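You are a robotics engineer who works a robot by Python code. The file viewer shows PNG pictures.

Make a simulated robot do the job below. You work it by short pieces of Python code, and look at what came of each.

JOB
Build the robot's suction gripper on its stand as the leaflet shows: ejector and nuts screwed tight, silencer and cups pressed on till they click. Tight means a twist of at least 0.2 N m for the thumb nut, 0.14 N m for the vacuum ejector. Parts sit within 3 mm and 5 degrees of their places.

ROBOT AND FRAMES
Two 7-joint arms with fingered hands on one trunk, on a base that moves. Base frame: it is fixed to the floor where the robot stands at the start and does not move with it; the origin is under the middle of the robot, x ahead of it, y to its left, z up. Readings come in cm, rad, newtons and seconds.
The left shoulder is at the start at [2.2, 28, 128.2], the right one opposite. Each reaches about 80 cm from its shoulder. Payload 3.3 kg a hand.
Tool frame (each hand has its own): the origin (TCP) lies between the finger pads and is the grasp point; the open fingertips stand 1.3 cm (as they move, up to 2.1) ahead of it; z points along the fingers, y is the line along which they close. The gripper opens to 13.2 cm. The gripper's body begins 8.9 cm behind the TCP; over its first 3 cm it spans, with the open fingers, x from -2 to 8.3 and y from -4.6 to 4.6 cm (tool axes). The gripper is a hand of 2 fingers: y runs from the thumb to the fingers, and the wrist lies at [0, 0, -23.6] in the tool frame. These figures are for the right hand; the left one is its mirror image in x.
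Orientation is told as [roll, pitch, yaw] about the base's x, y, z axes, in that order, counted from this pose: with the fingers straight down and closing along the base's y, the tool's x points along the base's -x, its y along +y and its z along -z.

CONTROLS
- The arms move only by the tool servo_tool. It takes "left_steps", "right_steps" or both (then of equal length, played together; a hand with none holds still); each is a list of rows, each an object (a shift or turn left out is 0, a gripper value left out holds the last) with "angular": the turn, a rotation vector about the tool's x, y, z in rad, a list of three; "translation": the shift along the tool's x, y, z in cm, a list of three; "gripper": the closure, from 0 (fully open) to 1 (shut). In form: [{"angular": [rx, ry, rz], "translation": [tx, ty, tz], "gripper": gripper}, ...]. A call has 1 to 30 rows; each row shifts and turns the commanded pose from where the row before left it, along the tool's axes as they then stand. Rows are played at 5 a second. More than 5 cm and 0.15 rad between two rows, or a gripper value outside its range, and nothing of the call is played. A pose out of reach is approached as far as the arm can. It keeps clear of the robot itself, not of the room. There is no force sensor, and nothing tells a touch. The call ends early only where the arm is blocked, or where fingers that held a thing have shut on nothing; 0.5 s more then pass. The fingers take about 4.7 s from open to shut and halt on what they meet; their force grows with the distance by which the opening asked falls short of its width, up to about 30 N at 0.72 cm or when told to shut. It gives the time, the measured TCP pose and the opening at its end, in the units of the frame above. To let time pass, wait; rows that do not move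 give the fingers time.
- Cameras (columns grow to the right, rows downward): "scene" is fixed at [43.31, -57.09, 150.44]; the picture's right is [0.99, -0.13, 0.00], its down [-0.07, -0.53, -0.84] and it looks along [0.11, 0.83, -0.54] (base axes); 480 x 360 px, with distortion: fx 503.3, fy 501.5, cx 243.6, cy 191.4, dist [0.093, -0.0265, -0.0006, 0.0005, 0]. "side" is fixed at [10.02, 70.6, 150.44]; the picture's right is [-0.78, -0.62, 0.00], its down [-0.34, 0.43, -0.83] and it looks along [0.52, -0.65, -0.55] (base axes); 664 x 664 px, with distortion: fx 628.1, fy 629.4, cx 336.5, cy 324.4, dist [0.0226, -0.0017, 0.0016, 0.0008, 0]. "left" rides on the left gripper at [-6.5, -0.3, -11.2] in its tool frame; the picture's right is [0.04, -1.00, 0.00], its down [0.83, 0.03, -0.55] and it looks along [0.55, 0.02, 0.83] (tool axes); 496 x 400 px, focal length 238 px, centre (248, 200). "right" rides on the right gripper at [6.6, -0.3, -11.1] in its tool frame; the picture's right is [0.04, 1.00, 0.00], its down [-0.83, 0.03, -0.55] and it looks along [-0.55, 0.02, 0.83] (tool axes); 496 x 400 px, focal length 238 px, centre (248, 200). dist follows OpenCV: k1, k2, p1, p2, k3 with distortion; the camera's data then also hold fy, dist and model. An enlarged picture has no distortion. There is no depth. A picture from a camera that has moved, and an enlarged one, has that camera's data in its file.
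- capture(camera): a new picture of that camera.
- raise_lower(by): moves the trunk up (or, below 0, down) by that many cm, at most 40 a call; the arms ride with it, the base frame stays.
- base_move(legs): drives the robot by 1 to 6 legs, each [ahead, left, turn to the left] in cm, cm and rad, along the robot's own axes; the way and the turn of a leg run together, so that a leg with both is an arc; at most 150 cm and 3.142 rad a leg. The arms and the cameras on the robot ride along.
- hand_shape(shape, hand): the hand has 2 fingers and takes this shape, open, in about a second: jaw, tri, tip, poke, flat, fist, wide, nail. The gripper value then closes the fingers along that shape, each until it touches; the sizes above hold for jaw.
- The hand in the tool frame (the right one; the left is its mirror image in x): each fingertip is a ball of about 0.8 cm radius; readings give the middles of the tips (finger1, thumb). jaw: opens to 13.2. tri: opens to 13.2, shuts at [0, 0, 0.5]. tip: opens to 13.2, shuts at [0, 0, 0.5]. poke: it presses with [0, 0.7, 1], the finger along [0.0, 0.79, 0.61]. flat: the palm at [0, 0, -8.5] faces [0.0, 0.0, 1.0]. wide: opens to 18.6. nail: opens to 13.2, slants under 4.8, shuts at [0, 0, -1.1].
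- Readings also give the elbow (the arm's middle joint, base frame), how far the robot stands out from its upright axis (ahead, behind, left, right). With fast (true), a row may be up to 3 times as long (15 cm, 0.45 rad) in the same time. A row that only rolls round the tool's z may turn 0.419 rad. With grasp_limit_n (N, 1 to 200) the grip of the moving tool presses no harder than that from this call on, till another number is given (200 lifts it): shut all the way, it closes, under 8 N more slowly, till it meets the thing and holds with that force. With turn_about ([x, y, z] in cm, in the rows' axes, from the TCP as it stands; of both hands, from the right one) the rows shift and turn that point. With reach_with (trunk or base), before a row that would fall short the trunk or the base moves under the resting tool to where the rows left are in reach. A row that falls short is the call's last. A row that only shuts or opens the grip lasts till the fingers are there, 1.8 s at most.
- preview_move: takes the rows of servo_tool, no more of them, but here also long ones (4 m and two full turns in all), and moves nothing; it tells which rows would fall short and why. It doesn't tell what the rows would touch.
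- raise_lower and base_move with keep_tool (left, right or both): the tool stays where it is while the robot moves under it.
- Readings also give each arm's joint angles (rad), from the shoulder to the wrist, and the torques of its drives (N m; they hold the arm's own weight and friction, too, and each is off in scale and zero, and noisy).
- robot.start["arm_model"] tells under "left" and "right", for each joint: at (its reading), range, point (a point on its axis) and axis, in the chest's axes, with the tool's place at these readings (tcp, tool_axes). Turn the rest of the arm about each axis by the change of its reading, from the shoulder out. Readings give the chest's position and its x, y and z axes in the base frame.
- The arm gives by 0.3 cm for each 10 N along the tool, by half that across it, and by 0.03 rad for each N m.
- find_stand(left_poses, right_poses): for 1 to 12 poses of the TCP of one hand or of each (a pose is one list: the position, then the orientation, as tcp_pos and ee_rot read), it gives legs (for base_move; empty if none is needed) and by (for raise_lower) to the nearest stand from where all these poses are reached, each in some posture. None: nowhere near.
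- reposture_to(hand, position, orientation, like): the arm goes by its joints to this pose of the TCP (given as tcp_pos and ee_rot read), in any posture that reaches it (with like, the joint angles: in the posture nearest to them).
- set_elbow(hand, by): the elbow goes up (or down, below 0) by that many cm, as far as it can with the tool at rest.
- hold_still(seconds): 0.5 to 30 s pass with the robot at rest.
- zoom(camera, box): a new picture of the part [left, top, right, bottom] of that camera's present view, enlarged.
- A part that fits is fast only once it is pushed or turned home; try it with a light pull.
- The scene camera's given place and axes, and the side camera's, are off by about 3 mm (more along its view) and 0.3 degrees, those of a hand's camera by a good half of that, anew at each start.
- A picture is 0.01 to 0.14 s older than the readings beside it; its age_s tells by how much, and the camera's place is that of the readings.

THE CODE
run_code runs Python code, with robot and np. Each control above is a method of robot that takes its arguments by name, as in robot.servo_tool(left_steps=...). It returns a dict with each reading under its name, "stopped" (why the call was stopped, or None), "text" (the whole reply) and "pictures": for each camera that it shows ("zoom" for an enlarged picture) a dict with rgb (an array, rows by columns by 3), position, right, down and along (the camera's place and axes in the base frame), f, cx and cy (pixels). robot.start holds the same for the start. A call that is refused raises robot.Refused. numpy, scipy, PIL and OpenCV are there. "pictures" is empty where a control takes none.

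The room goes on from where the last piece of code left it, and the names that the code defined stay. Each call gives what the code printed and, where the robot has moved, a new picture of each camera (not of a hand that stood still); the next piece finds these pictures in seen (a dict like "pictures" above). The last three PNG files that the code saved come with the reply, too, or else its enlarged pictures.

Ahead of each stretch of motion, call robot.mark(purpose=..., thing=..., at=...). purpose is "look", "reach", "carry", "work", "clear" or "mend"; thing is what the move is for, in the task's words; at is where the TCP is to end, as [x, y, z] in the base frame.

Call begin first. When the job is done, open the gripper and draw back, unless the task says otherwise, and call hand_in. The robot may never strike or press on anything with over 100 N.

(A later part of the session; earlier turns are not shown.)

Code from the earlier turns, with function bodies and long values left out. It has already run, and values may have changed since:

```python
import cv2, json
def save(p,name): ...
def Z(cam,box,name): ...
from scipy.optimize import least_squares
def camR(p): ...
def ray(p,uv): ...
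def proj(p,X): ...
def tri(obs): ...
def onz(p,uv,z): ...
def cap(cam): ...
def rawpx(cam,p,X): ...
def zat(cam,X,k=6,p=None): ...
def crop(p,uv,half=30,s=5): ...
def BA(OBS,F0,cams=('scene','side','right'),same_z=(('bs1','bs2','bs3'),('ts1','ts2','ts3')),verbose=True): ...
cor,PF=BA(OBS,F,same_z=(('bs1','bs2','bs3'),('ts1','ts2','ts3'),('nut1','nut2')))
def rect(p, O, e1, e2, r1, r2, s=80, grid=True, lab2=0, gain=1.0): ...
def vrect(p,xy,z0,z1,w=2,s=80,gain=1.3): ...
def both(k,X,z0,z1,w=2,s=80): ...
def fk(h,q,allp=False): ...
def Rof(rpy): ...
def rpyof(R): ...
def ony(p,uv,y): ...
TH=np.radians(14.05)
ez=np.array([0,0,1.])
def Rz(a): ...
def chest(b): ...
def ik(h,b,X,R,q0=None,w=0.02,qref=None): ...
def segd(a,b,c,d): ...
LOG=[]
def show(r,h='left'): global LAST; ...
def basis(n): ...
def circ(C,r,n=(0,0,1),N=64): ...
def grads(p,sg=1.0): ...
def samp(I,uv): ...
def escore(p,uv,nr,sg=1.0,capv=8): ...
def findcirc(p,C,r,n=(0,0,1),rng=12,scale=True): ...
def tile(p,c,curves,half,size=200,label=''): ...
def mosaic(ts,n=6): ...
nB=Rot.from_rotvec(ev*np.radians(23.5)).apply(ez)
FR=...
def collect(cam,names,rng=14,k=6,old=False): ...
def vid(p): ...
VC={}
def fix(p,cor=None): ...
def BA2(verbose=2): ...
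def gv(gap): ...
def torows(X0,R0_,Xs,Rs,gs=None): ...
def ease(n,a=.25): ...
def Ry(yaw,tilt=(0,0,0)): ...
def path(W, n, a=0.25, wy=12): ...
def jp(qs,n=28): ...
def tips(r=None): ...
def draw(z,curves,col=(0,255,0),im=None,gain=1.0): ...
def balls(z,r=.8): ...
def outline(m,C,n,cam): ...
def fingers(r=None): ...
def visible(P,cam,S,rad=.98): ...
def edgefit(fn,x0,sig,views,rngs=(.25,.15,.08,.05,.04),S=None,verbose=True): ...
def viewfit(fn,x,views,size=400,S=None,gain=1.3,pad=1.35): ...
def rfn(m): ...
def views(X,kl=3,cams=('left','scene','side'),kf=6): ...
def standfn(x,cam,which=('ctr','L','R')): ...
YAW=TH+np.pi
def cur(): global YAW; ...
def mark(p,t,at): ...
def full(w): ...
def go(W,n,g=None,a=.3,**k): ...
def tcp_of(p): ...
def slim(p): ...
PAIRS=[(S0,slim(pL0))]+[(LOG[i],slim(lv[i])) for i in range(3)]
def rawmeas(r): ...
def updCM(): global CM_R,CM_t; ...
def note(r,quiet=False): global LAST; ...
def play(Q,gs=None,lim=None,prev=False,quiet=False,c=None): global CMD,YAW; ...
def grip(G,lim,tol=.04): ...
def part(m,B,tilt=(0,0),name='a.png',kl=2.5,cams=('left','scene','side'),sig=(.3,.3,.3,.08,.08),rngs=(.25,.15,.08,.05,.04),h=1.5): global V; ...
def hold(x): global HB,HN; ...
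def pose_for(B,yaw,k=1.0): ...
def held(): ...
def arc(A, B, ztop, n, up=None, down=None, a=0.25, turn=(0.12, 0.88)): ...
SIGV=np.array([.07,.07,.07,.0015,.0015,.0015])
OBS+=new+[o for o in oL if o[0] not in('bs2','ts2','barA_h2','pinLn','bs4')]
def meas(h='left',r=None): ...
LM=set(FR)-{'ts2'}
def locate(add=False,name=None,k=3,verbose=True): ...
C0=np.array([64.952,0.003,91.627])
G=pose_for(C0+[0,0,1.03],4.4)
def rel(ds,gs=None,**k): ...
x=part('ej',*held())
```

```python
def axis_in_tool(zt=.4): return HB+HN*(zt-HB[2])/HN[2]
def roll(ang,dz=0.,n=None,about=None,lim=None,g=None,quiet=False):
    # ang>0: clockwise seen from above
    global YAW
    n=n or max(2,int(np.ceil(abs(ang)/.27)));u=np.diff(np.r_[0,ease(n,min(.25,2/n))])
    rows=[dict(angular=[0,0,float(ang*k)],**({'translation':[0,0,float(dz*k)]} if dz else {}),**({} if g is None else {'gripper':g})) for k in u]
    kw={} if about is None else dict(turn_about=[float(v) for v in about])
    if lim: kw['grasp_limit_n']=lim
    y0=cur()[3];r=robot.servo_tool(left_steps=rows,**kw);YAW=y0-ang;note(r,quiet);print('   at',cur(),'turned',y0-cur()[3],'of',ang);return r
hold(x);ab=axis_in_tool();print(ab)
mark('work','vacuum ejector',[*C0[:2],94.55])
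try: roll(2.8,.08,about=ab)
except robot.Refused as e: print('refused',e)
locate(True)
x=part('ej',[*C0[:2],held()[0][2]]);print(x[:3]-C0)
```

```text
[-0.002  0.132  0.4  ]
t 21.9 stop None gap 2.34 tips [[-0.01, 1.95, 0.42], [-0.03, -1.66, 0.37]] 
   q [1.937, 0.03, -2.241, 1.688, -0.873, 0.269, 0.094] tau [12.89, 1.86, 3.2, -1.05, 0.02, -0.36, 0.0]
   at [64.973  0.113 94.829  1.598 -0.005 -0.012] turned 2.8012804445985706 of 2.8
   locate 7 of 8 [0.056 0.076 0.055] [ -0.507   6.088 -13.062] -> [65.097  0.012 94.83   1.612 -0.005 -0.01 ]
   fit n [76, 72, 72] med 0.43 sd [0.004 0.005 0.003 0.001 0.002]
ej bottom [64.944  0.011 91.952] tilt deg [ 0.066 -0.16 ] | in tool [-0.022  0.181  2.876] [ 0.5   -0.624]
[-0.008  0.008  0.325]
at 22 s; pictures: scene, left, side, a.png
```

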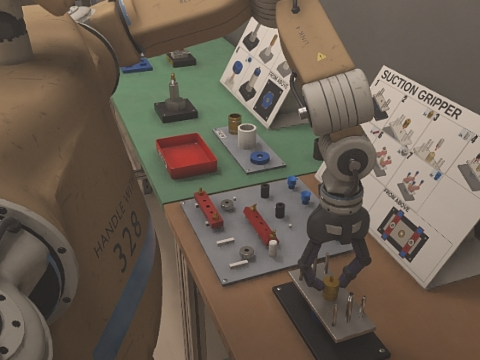

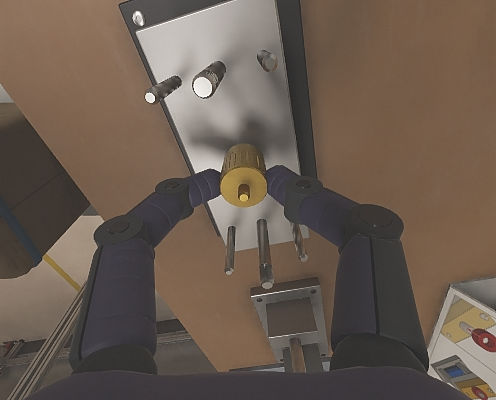

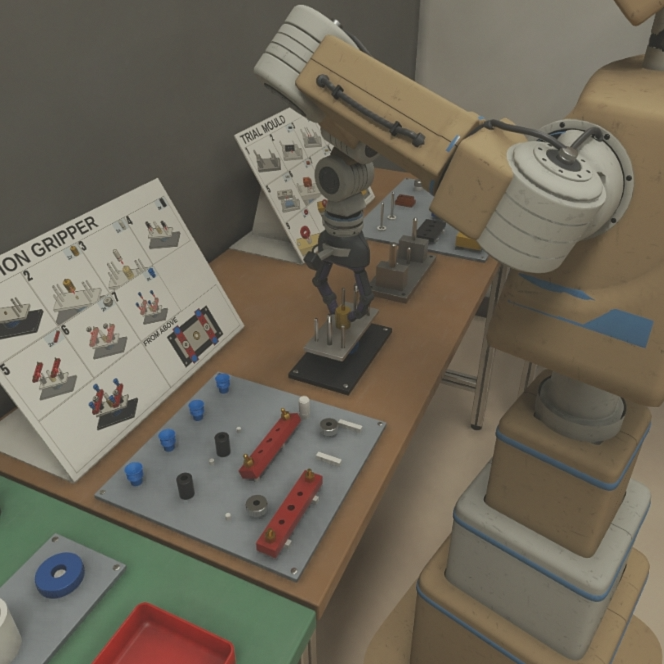

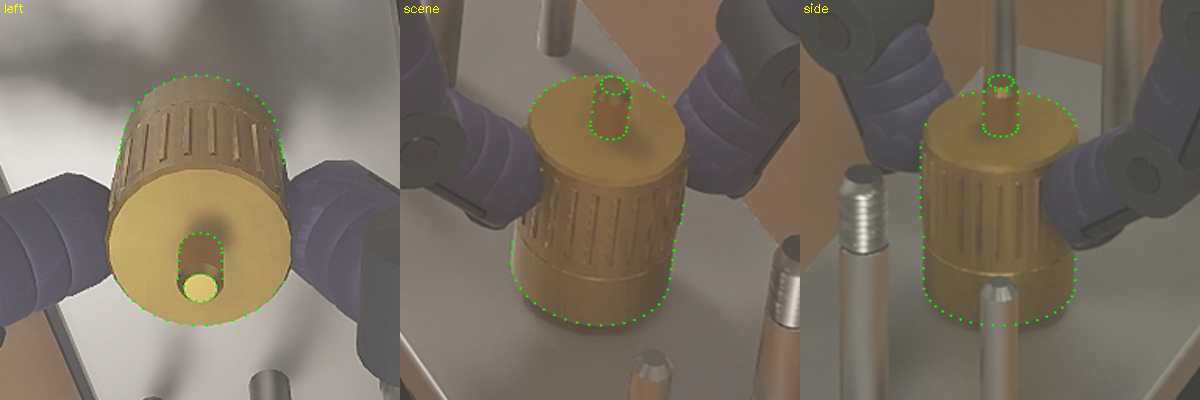

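```python
r=roll(2.95,.04,about=ab);print([l for l in r['text'].split('\n') if 'allow' in l])
locate(False,'b.png')
x=part('ej',[*C0[:2],held()[0][2]]);print(x[:3]-C0)
```

```text
t 24.5 stop None gap 2.34 tips [[-0.01, 1.95, 0.42], [-0.03, -1.66, 0.37]] 
   q [1.984, -0.009, -2.318, 1.709, -0.778, 0.293, -2.805] tau [13.1, 1.4, 3.13, -1.56, 0.05, -0.52, 0.0]
   at [64.834 -0.042 94.891 -1.35  -0.005 -0.013] turned 2.961888401927288 of 2.95
["left joints allow a turn about the tool's z of: [0.349, -6.109]"]
   locate 13 of 14 [-0.089 -0.105  0.109] [-3.238  7.837  0.013] -> [64.822 -0.036 94.764 -1.345 -0.003 -0.006]
   fit n [77, 79, 71] med 0.44 sd [0.004 0.005 0.003 0.002 0.002]
ej bottom [64.947  0.004 91.892] tilt deg [ 0.042 -0.148] | in tool [0.023 0.115 2.873] [-0.397  0.322]
[-0.005  0.001  0.265]
at 24 s; pictures: scene, left, side, b.png, a.png
```

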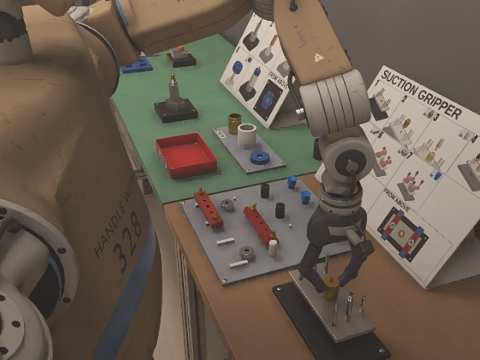

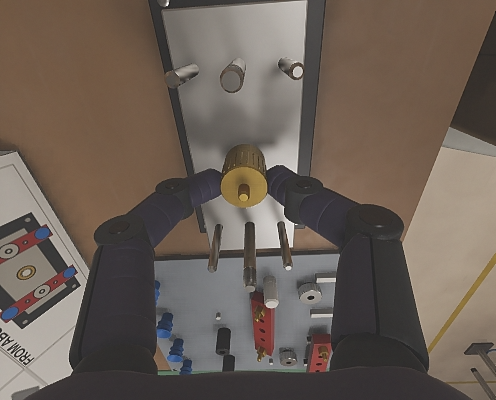

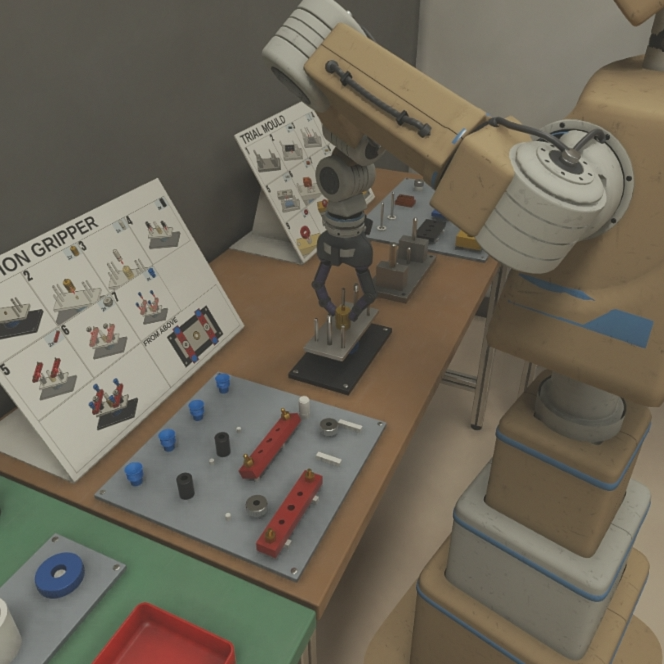

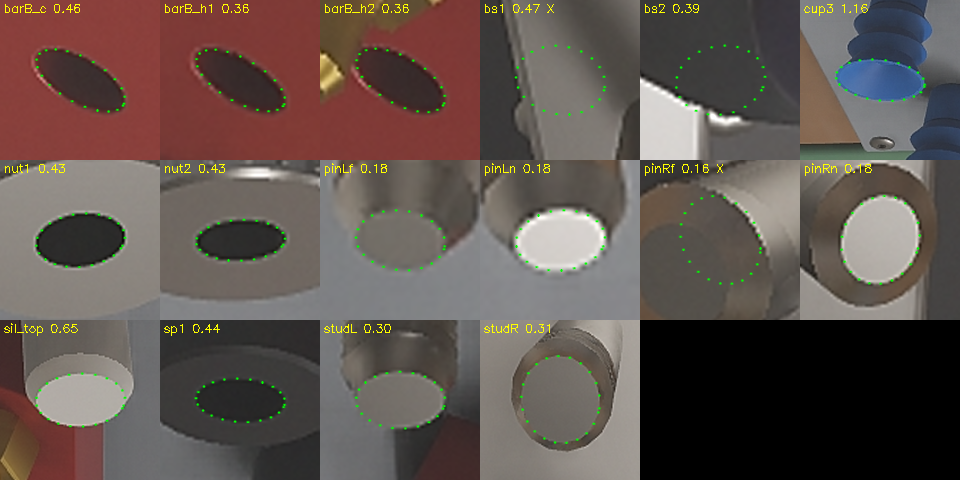

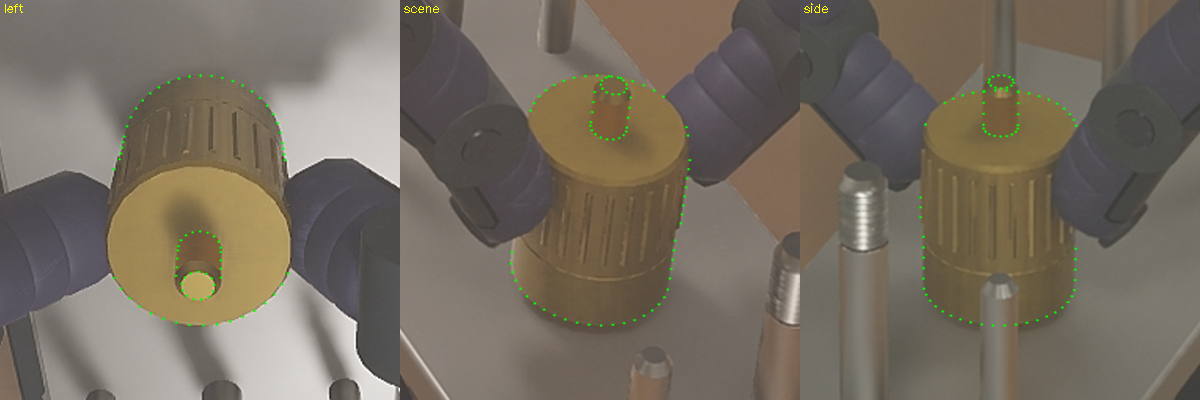

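```python
def rawcur():
    v=vid(dict(PAIRS[-1][1],cam='left'));k=VC.pop(v,None);c=cur()
    if k is not None: VC[v]=k
    return c
def centre_pose(C,z,yaw,off=.12): return np.array([*(np.array([C[0],C[1],z])-Ry(yaw)@[0,off,0]),yaw,0,0])
def sstep(u): u=np.clip(u,0,1);return u*u*(3-2*u)
def rewind(c,G,gap,rise=0.,n=18,close=False,lim=None,**k):
    u=ease(n,2.5/n);Q=c+(G-c)*u[:,None];t=(np.arange(n)+1)/n
    Q[:,2]+=rise*np.minimum(sstep(t/.24),sstep((1-t)/.2))
    Q=np.vstack([c,Q]);gs=[gv(gap)]*len(Q)
    if close: Q=np.vstack([Q,G,G]);gs+=[gv(gap),1]
    return play(Q,gs,lim=lim,c=c,**k)
c=cur();c[2]-=.1;c[4:]=rawcur()[4:]*.5+c[4:]*.5
G=centre_pose(C0,x[2]+2.95,4.42)
try: rewind(c,G,3.5,2.2)
except robot.Refused as e: print('refused',e)
locate(False)
x=part('ej',x[:3]);print(x[:3]-C0)
```

```text
refused row 3 steps farther than a row can; nothing moved
   locate 13 of 15 [-0.089 -0.103  0.108] [-3.204  7.818 -0.051] -> [64.822 -0.036 94.765 -1.345 -0.003 -0.006]
   fit n [77, 80, 69] med 0.43 sd [0.004 0.005 0.003 0.001 0.002]
ej bottom [64.943  0.001 91.889] tilt deg [ 0.075 -0.069] | in tool [0.021 0.11  2.877] [-0.329  0.375]
[-0.009 -0.002  0.262]
at 24 s; pictures: scene, side, a.png
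```

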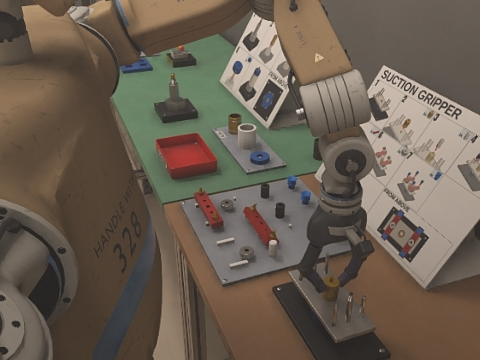

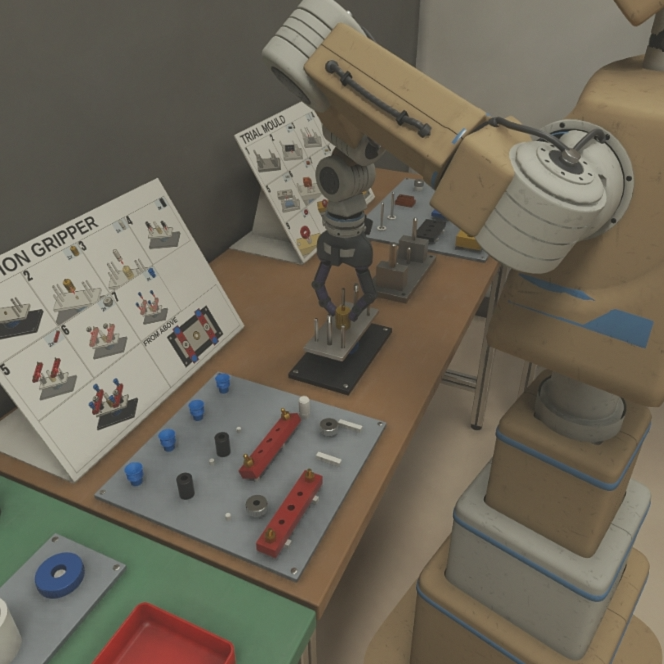

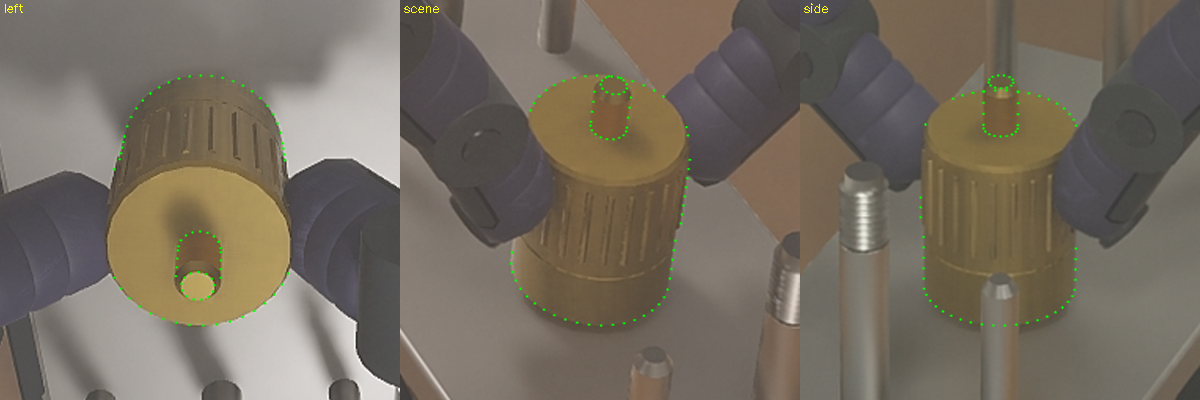

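```python
def rewind(c,G,gap,rise=0.,n=18,close=False,lim=None,**k):
    u=ease(n,2.5/n);Q=c+(G-c)*u[:,None];t=(np.arange(n)+1)/n;Q[:,4:]=G[4:]
    Q[:,2]+=rise*np.minimum(sstep(t/.24),sstep((1-t)/.2))
    Q=np.vstack([c,Q]);gs=[gv(gap)]*len(Q)
    if close: Q=np.vstack([Q,G,G]);gs+=[gv(gap),1]
    return play(Q,gs,lim=lim,c=c,**k)
try:
    rewind(c,G,3.5,2.2)
    locate(False)
    x=part('ej',x[:3]);print(x[:3]-C0)
except robot.Refused as e: print('refused',e)
```

```text
refused row 3 steps farther than a row can; nothing moved
at 24 s; pictures: scene, side
```

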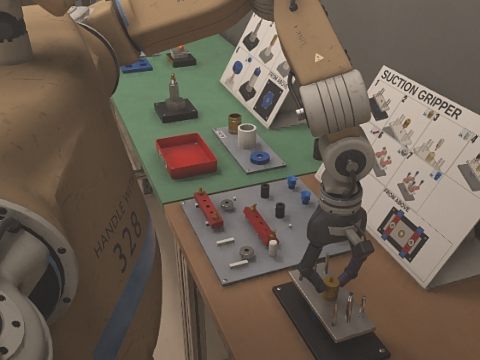

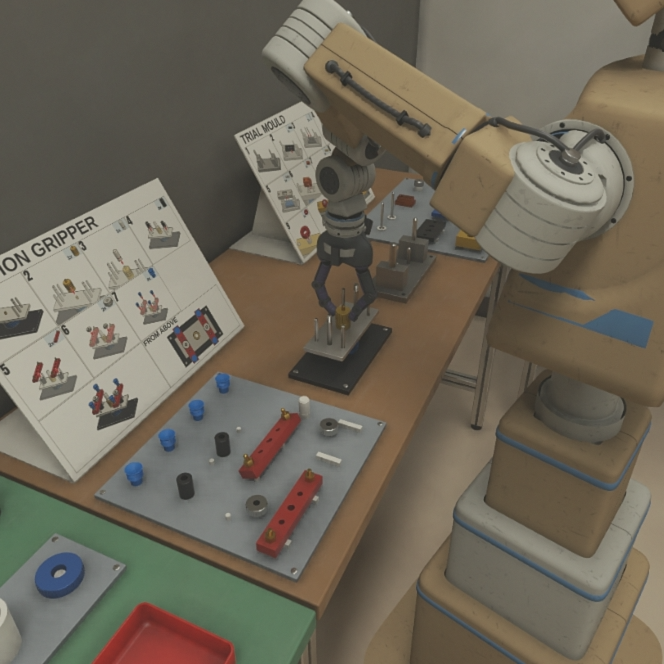

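```python
def rewind(c,G,gap,rise=0.,close=False,lim=None,**k):
    sg=np.sign(G[3]-c[3]);lead=np.array([.06,.2,.345]) if rise else np.array([.14]);m=len(lead);w=np.array([.25,.72,1]) if rise else np.array([1.])
    top=(c+G)/2;top[2]+=rise;top[4:]=G[4:]
    Q=[c]
    for i in range(m): q=c+(top-c)*w[i];q[3]=c[3]+sg*lead[i];Q.append(q)
    a0=c[3]+sg*lead[-1];a1=G[3]-sg*lead[-1];n=int(np.ceil(abs(a1-a0)/.41+.6));st=np.ones(n);st[[0,-1]]=.7
    for u in np.cumsum(st)/st.sum(): q=top.copy();q[3]=a0+(a1-a0)*u;Q.append(q)
    for i in range(m-2,-2,-1):
        q=G+(top-G)*(w[i] if i>=0 else 0);q[3]=G[3]-sg*(lead[i] if i>=0 else 0);Q.append(q)
    gs=[gv(gap)]*len(Q)
    if close: Q+=[G];gs+=[1]
    return play(Q,gs,lim=lim,c=c,**k)
try:
    rewind(c,G,3.5,2.2)
    locate(False)
    x=part('ej',x[:3]);print(x[:3]-C0)
except robot.Refused as e: print('refused',e)
```

```text
t 29.7 stop None gap 3.46 tips [[-0.06, 2.43, 0.65], [0.02, -2.66, 0.32]] 
   q [1.744, 0.124, -1.923, 1.618, -1.23, 0.145, 2.761] tau [14.04, 1.07, 5.14, -0.02, 0.12, -0.07, -0.01]
   at [64.944  0.072 94.877  4.415  0.002  0.   ] err [ 0.107  0.034  0.035 -0.005  0.002  0.   ]
   locate 14 of 15 [ 0.05  -0.031  0.038] [-0.952  0.235  1.101] -> [64.895  0.095 94.835  4.414  0.003  0.001]
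   fit n [95, 95, 77] med 0.47 sd [0.004 0.005 0.003 0.002 0.002]
ej bottom [64.946  0.    91.892] tilt deg [ 0.007 -0.145] | in tool [-0.083  0.081  2.943] [ 0.015 -0.049]
[-0.006 -0.003  0.265]
at 30 s; pictures: scene, left, side, a.png
```

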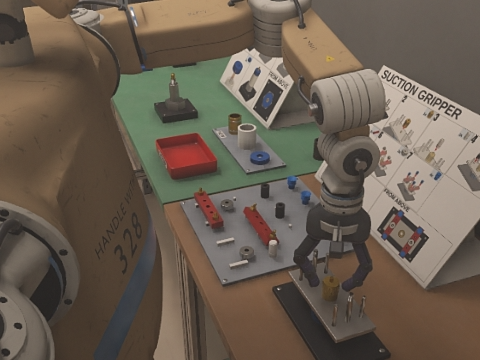

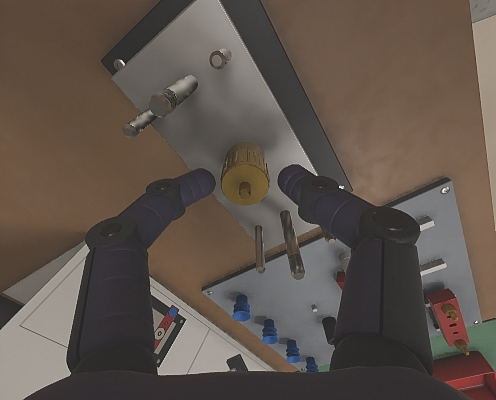

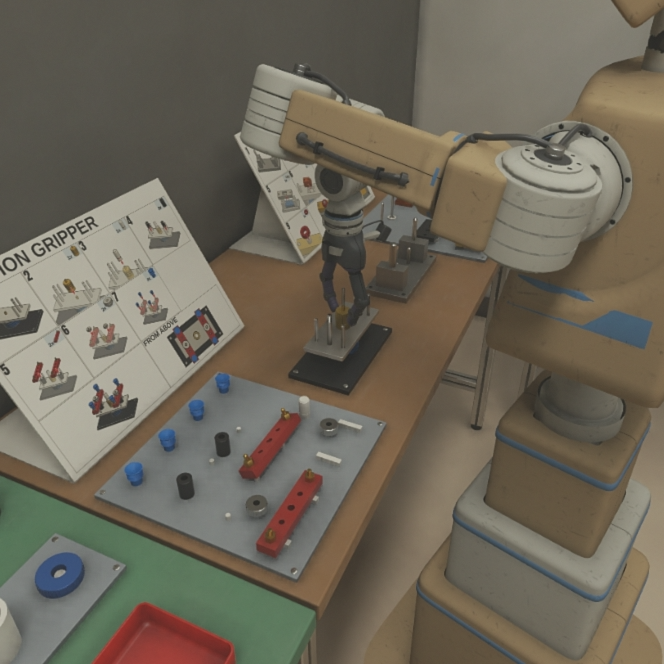

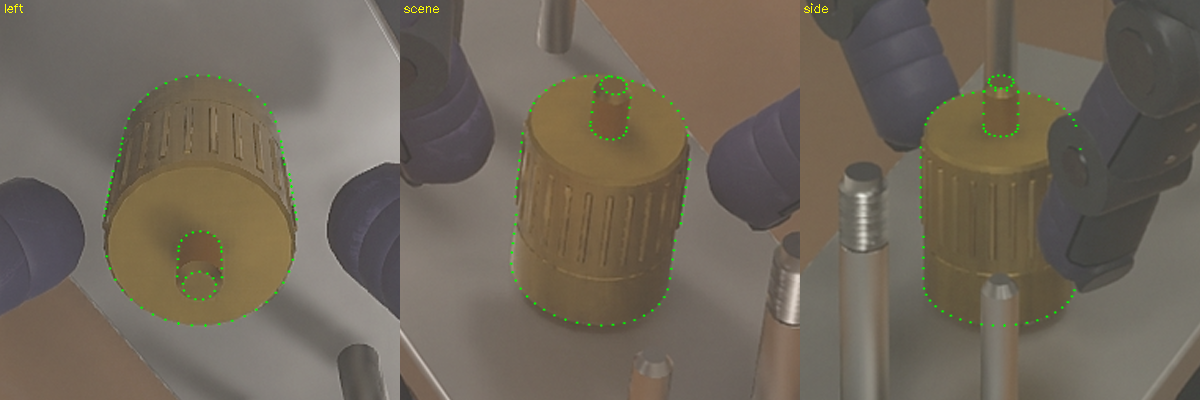

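```python
G=centre_pose(C0,cur()[2],cur()[3]);c=cur();grip(c+.65*(G-c),15)
roll(5.76,.115,n=18,about=[0,.12,.4])
locate(False);x=part('ej',x[:3]-[0,0,.115]);print(x[:3]-C0)
if abs(x[2]-C0[2]-.15)<.04 and not LAST['stopped']:
    c=cur();c[4:]=rawcur()[4:]*.5+c[4:]*.5
    rewind(c,centre_pose(C0,x[2]+2.95,4.42),3.5,2.2)
    locate(False);x=part('ej',x[:3],name='b.png');print(x[:3]-C0)
```

```text
t 31.1 stop None gap 2.13 tips [[-0.07, 1.76, 0.53], [-0.03, -1.77, 0.43]] 
   q [1.744, 0.122, -1.923, 1.618, -1.23, 0.143, 2.761] tau [13.64, 0.99, 5.38, 0.2, -0.04, 0.18, 0.04]
   at [64.975  0.061 94.849  4.414  0.002 -0.   ] err [ 0.08  -0.034  0.014 -0.    -0.001 -0.001]
t 35.1 stop None gap 2.13 tips [[-0.07, 1.76, 0.53], [-0.03, -1.77, 0.43]] 
   q [1.983, -0.01, -2.316, 1.698, -0.787, 0.309, -2.813] tau [13.06, 1.09, 4.95, -0.76, 0.91, 0.09, 0.01]
   at [64.924  0.001 94.717 -1.351  0.001 -0.003] turned 5.7648034569074795 of 5.76
   locate 7 of 9 [-0.111 -0.034  0.066] [ -4.761  13.766 -17.008] -> [64.86   0.05  94.674 -1.329  0.005  0.   ]
   fit n [76, 73, 69] med 0.43 sd [0.004 0.005 0.004 0.001 0.002]
ej bottom [64.942 -0.002 91.773] tilt deg [ 0.07  -0.032] | in tool [-0.084  0.065  2.901] [0.225 0.114]
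[-0.01  -0.005  0.146]
t 40.3 stop None gap 3.55 tips [[-0.05, 2.57, 0.56], [-0.02, -2.55, 0.35]] 
   q [1.728, 0.122, -1.911, 1.614, -1.243, 0.129, 2.754] tau [13.41, 0.98, 5.56, -0.17, 0.11, -0.11, 0.05]
   at [64.849 -0.088 94.751  4.408  0.002  0.   ] err [ 0.012 -0.126  0.028 -0.012  0.002  0.   ]
   locate 14 of 15 [-0.018  0.002  0.082] [-0.846  0.963 -0.269] -> [64.873 -0.037 94.69   4.409  0.003  0.   ]
   fit n [95, 91, 75] med 0.45 sd [0.004 0.005 0.004 0.001 0.002]
ej bottom [64.944 -0.002 91.777] tilt deg [ 0.02  -0.036] | in tool [0.046 0.061 2.913] [ 0.148 -0.049]
[-0.008 -0.005  0.15 ]
at 40 s; pictures: scene, side, a.png, b.png
```

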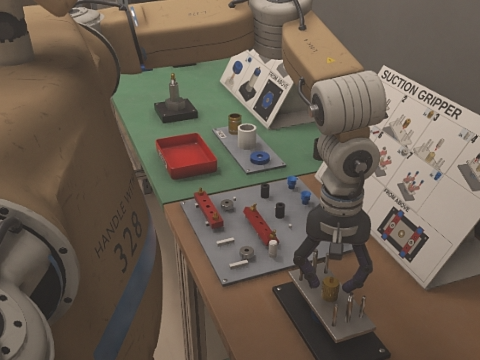

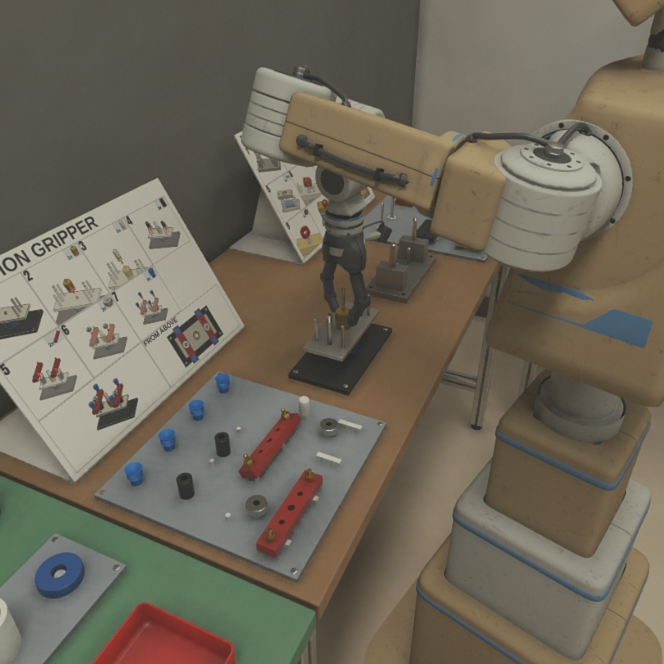

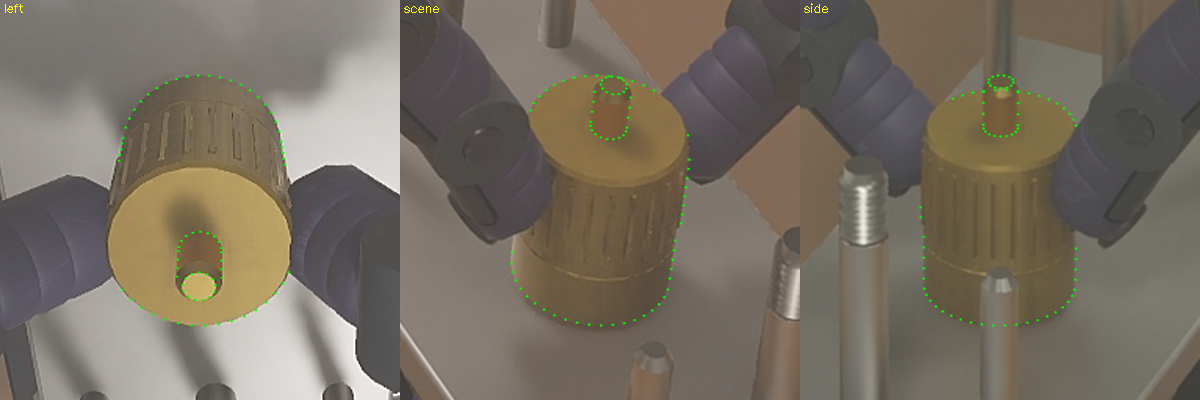

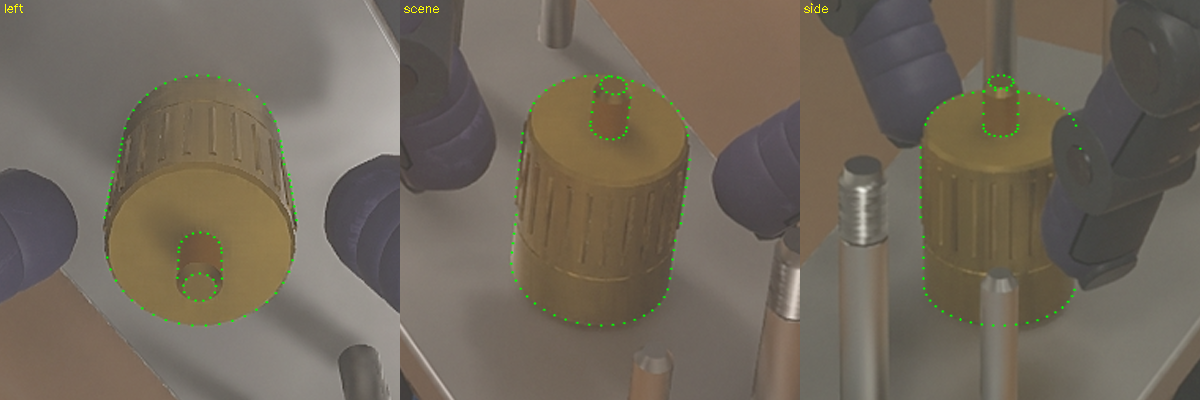

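```python
hold(x);ab=axis_in_tool();ab[0]*=.7;print(ab)
play([cur()],[1],15)
roll(5.76,.115,n=18,about=ab)
locate(False);x=part('ej',x[:3]-[0,0,.115]);print(x[:3]-C0)
```

```text
[0.037 0.059 0.4  ]
t 41.7 stop None gap 2.08 tips [[0.01, 1.91, 0.48], [0.02, -1.79, 0.38]] 
   q [1.726, 0.122, -1.913, 1.613, -1.241, 0.129, 2.752] tau [14.0, 1.04, 5.63, 0.04, -0.06, 0.13, 0.0]
   at [64.802 -0.022 94.556  4.408  0.001 -0.001] err [-0.072  0.015 -0.134 -0.001 -0.002 -0.001]
t 46.0 stop None gap 2.07 tips [[0.01, 1.91, 0.48], [0.02, -1.79, 0.38]] 
   q [1.983, -0.026, -2.339, 1.688, -0.761, 0.318, -2.813] tau [14.19, 2.29, 4.09, -1.99, -0.02, -0.31, 0.04]
   at [64.908 -0.091 94.494 -1.358  0.001  0.003] turned 5.766051851016439 of 5.76
   locate 14 of 16 [0.04  0.019 0.004] [-1.706 -0.5    0.089] -> [64.868 -0.06  94.512 -1.359  0.002  0.003]
   fit n [76, 79, 71] med 0.45 sd [0.004 0.004 0.003 0.001 0.002]
ej bottom [64.943  0.003 91.657] tilt deg [ 0.099 -0.1  ] | in tool [0.038 0.093 2.855] [ 0.045 -0.049]
[-0.009  0.     0.03 ]
at 46 s; pictures: scene, left, side, a.png
```

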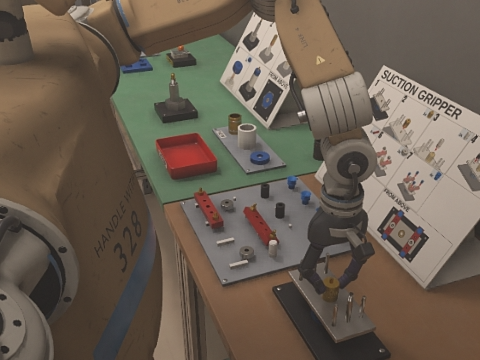

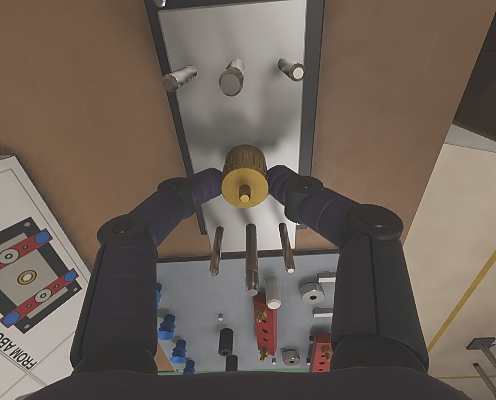

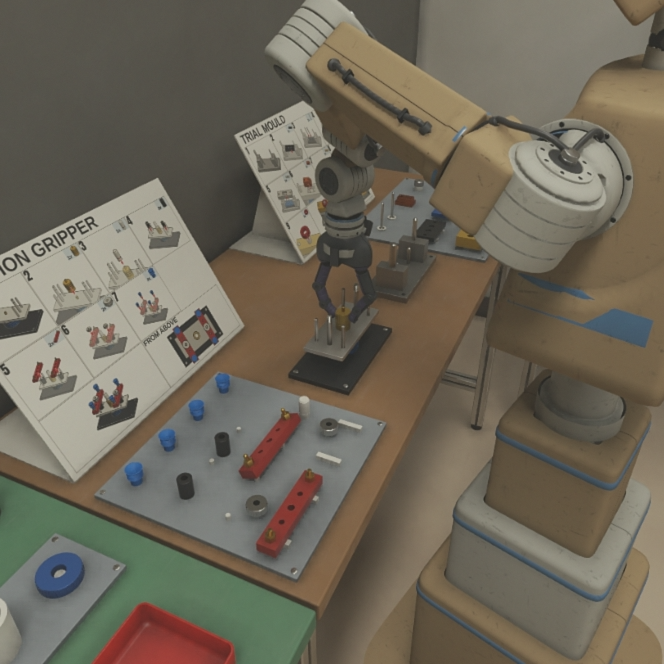

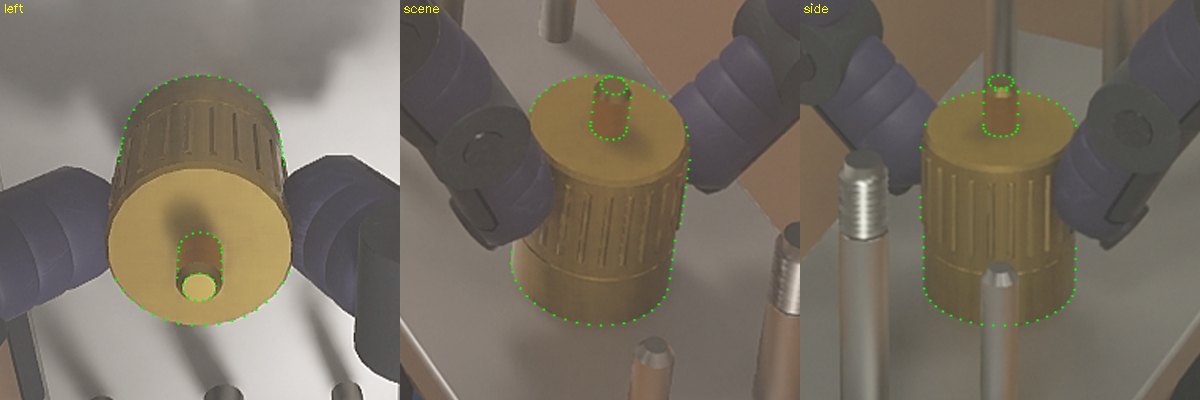

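```python
c=cur();c[4:]=rawcur()[4:]*.5+c[4:]*.5
rewind(c,centre_pose(C0,x[2]+2.9,4.2,.06),3.5,2.3)
locate(False);x=part('ej',x[:3],name=None);print(x[:3]-C0)
hold(x);ab=axis_in_tool();print(ab)
if np.abs(ab[:2]-[0,.06]).max()<.13:
    play([cur()],[1],18)
    roll(1.45,.03,n=7,about=ab)
    locate(False);x=part('ej',x[:3]-[0,0,.03]);print(x[:3]-C0)
    print([l['left_joint torques'][6] for l in LOG])
```

```text
t 51.2 stop None gap 3.53 tips [[0.0, 2.57, 0.53], [-0.02, -2.64, 0.42]] 
   q [1.738, 0.127, -1.915, 1.62, -1.236, 0.138, 2.546] tau [13.64, 0.96, 5.41, -0.09, 0.11, -0.11, 0.0]
   at [64.901  0.016 94.713  4.202 -0.003 -0.   ] err [ 0.002 -0.017  0.156  0.002 -0.003 -0.   ]
   locate 11 of 11 [ 0.029 -0.006  0.142] [-1.901  0.941  0.733] -> [64.916  0.118 94.604  4.201 -0.001 -0.   ]
   fit n [91, 94, 67] med 0.46 sd [0.004 0.005 0.004 0.002 0.002]
ej bottom [64.945 -0.003 91.659] tilt deg [ 0.026 -0.045] | in tool [-0.09   0.083  2.945] [-0.043  0.077]
[-0.007 -0.006  0.032]
[-0.092  0.086  0.4  ]
t 52.6 stop None gap 2.18 tips [[-0.08, 1.74, 0.53], [0.03, -1.76, 0.37]] 
   q [1.738, 0.129, -1.915, 1.621, -1.236, 0.136, 2.546] tau [13.8, 1.03, 5.56, 0.25, -0.12, 0.13, 0.04]
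   at [64.924  0.002 94.665  4.2   -0.003 -0.001] err [ 0.008 -0.116  0.061 -0.001 -0.002 -0.001]
t 54.4 stop None gap 2.15 tips [[-0.08, 1.74, 0.53], [0.03, -1.76, 0.37]] 
   q [1.847, 0.072, -2.11, 1.641, -1.03, 0.23, 1.171] tau [14.77, 1.28, 5.02, -0.69, 0.09, 0.09, -0.14]
   at [65.05   0.035 94.513  2.753 -0.003  0.002] turned 1.4473806056765475 of 1.45
   locate 3 of 5 [-0.172  0.074 -0.19 ] [-0.817  7.911 -8.93 ] -> [64.987 -0.019 94.717  2.765 -0.002  0.001]
   fit n [57, 49, 68] med 0.84 sd [0.005 0.007 0.006 0.003 0.003]
ej bottom [64.931  0.006 91.638] tilt deg [ 0.112 -1.244] | in tool [-0.061 -0.011  3.079] [0.562 1.259]
[-0.021  0.003  0.011]
[0.01, -0.01, 0.08, 0.04, 0.0, 0.03, 0.01, 0.0, 0.0, 0.0, -0.01, 0.04, 0.01, 0.05, 0.0, 0.04, 0.0, 0.04, -0.14]
at 54 s; pictures: scene, left, side, a.png
```

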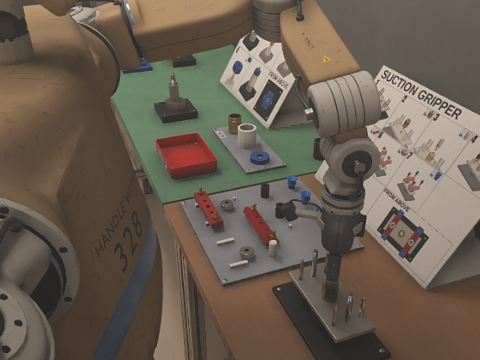

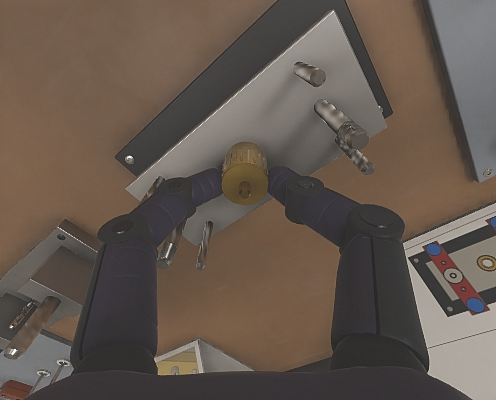

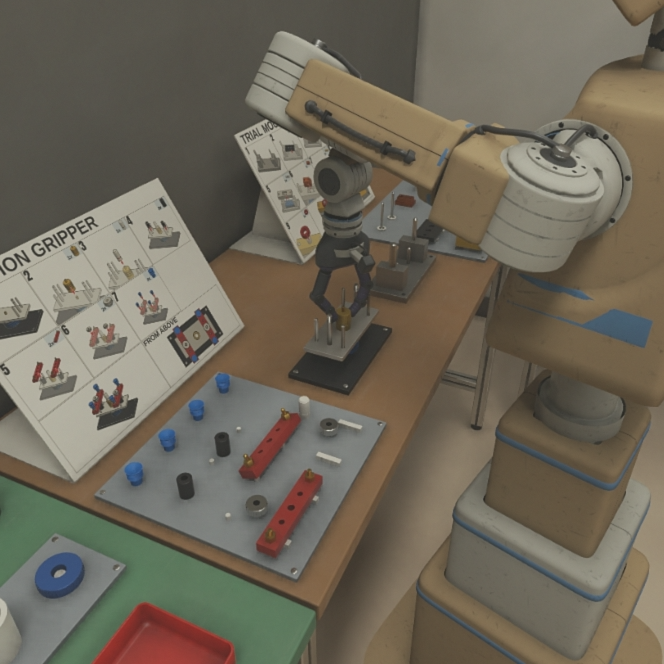

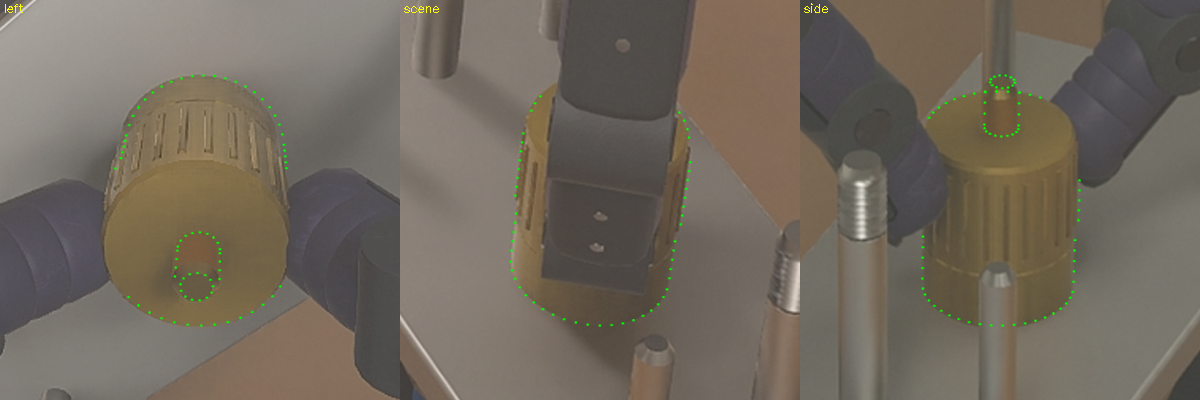

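```python
def unwrap(z,C,r,z0,z1,span=1.2,s=300):
    q=fix(z);w=q['position']-C;a0=np.arctan2(w[1],w[0]);A,Zz=np.meshgrid(a0+np.arange(-span,span,1/s),np.linspace(z1,z0,90))
    X=np.stack([C[0]+r*np.cos(A),C[1]+r*np.sin(A),C[2]+Zz],-1);uv=(proj(q,X)-.5).astype(np.float32)
    return cv2.remap(z['rgb'],uv[...,0],uv[...,1],cv2.INTER_CUBIC)
U=[unwrap(zat('side',C0+2*ez),C0,1.33,1.3,3.)]
roll(.12,0,n=2,about=ab)
U.append(unwrap(zat('side',C0+2*ez),C0,1.33,1.3,3.))
if LAST['left_joint torques'][6]>-.24:
    roll(.12,0,n=2,about=ab)
    U.append(unwrap(zat('side',C0+2*ez),C0,1.33,1.3,3.))
save(np.clip(np.vstack(U)*1.8,0,255).astype(np.uint8),'a.png')
```

```text
t 55.1 stop None gap 2.12 tips [[-0.08, 1.74, 0.53], [0.03, -1.76, 0.37]] 
   q [1.857, 0.066, -2.124, 1.648, -1.016, 0.23, 1.07] tau [14.3, 0.48, 4.94, -0.55, -0.15, 0.33, -0.18]
   at [65.081 -0.086 94.507  2.642 -0.004 -0.001] turned 0.12299271676293744 of 0.12
t 55.7 stop None gap 2.11 tips [[-0.08, 1.74, 0.53], [0.03, -1.76, 0.37]] 
   q [1.864, 0.061, -2.136, 1.649, -1.0, 0.239, 0.956] tau [14.15, 0.61, 4.55, 0.18, -0.35, 0.57, -0.23]
   at [65.083 -0.108 94.621  2.524 -0.002 -0.001] turned 0.11815977804020772 of 0.12
at 56 s; pictures: scene, left, side, a.png
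```

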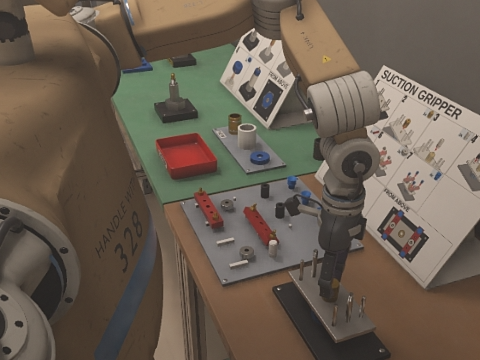

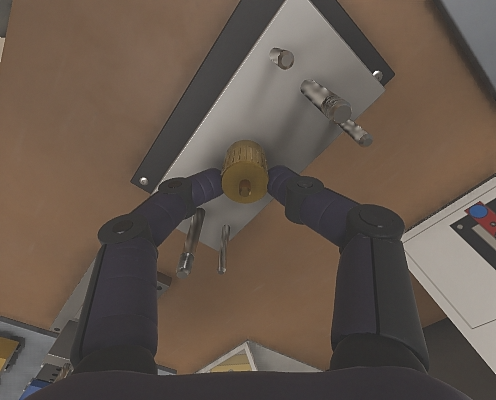

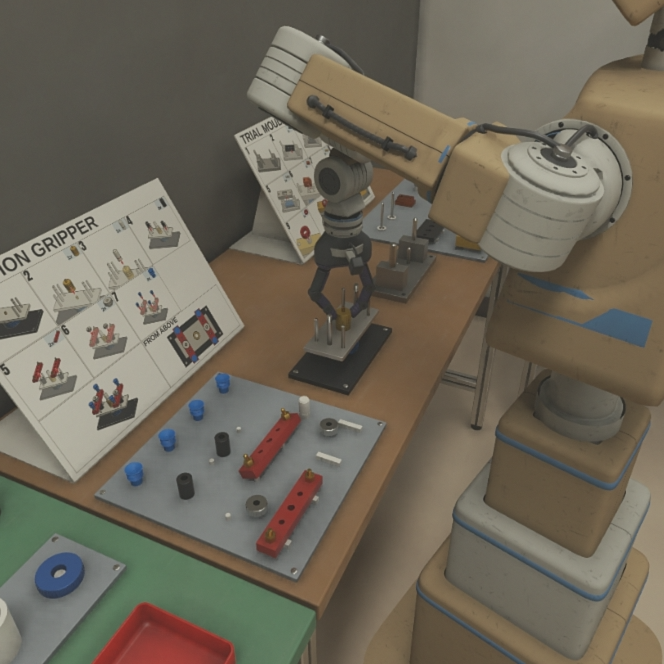

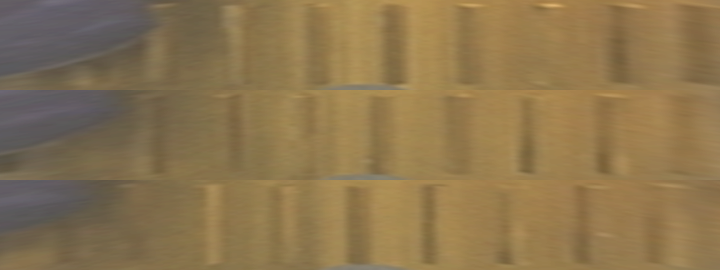

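```python
ZT=PF['sil_top'][2]-3.4;print(ZT)
SIL=np.array([*PF['sil_top'][:2],ZT])
def leave_to(G,ztop,n,gap0,gap1,thing0,thing1,c=None,**k):
    c=cur() if c is None else c
    mark('clear',thing0,c);play([c],[gv(gap0)],c=c,quiet=True);locate(False)
    c=cur();Q=arc(c,G,ztop,n,**k);mark('reach',thing1,G)
    return play(Q,[gv(gap0) if i<n//3 else gv(gap1) for i in range(n)])
G=centre_pose(SIL,ZT+2.45,TH+np.pi/2,.03)
leave_to(G,99.5,18,3.4,2.9,'vacuum ejector','silencer',turn=(.2,.8))
locate(True,'b.png')
x=part('sil',SIL)
xe=part('ej',C0,name='c.png',cams=('scene','side'));print(xe[:3]-C0)
```

```text
86.82605615337006
   locate 6 of 7 [0.097 0.086 0.022] [-0.628  0.974  0.926] -> [65.09  -0.007 94.654  2.516 -0.001 -0.001]
t 61.5 stop None gap 2.78 tips [[0.0, 2.23, 0.52], [-0.03, -2.24, 0.59]] 
   q [1.709, 0.677, -2.15, 2.051, -1.075, -0.133, -0.017] tau [11.12, -0.85, 4.75, 0.58, 0.06, -0.08, 0.05]
   at [58.728 17.177 89.246  1.815 -0.002  0.   ] err [-0.222  0.081 -0.03  -0.001 -0.002  0.   ]
   locate 6 of 6 [0.167 0.01  0.059] [-1.63   1.215  0.601] -> [58.919 17.156 89.213  1.815 -0.003 -0.001]
   fit n [83, 81, 83] med 0.5 sd [0.004 0.006 0.004 0.002 0.002]
sil bottom [58.926 17.082 86.812] tilt deg [-0.031 -0.006] | in tool [0.067 0.013 2.401] [ 0.177 -0.001]
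   fit n [92, 89] med 0.46 sd [0.005 0.007 0.004 0.002 0.003]
ej bottom [64.949  0.007 91.628] tilt deg [-0.076 -0.103] | in tool [18.106 -1.709 -2.357] [0.26  0.066]
[-0.003  0.004  0.001]
at 62 s; pictures: scene, left, side, b.png, a.png, c.png
```

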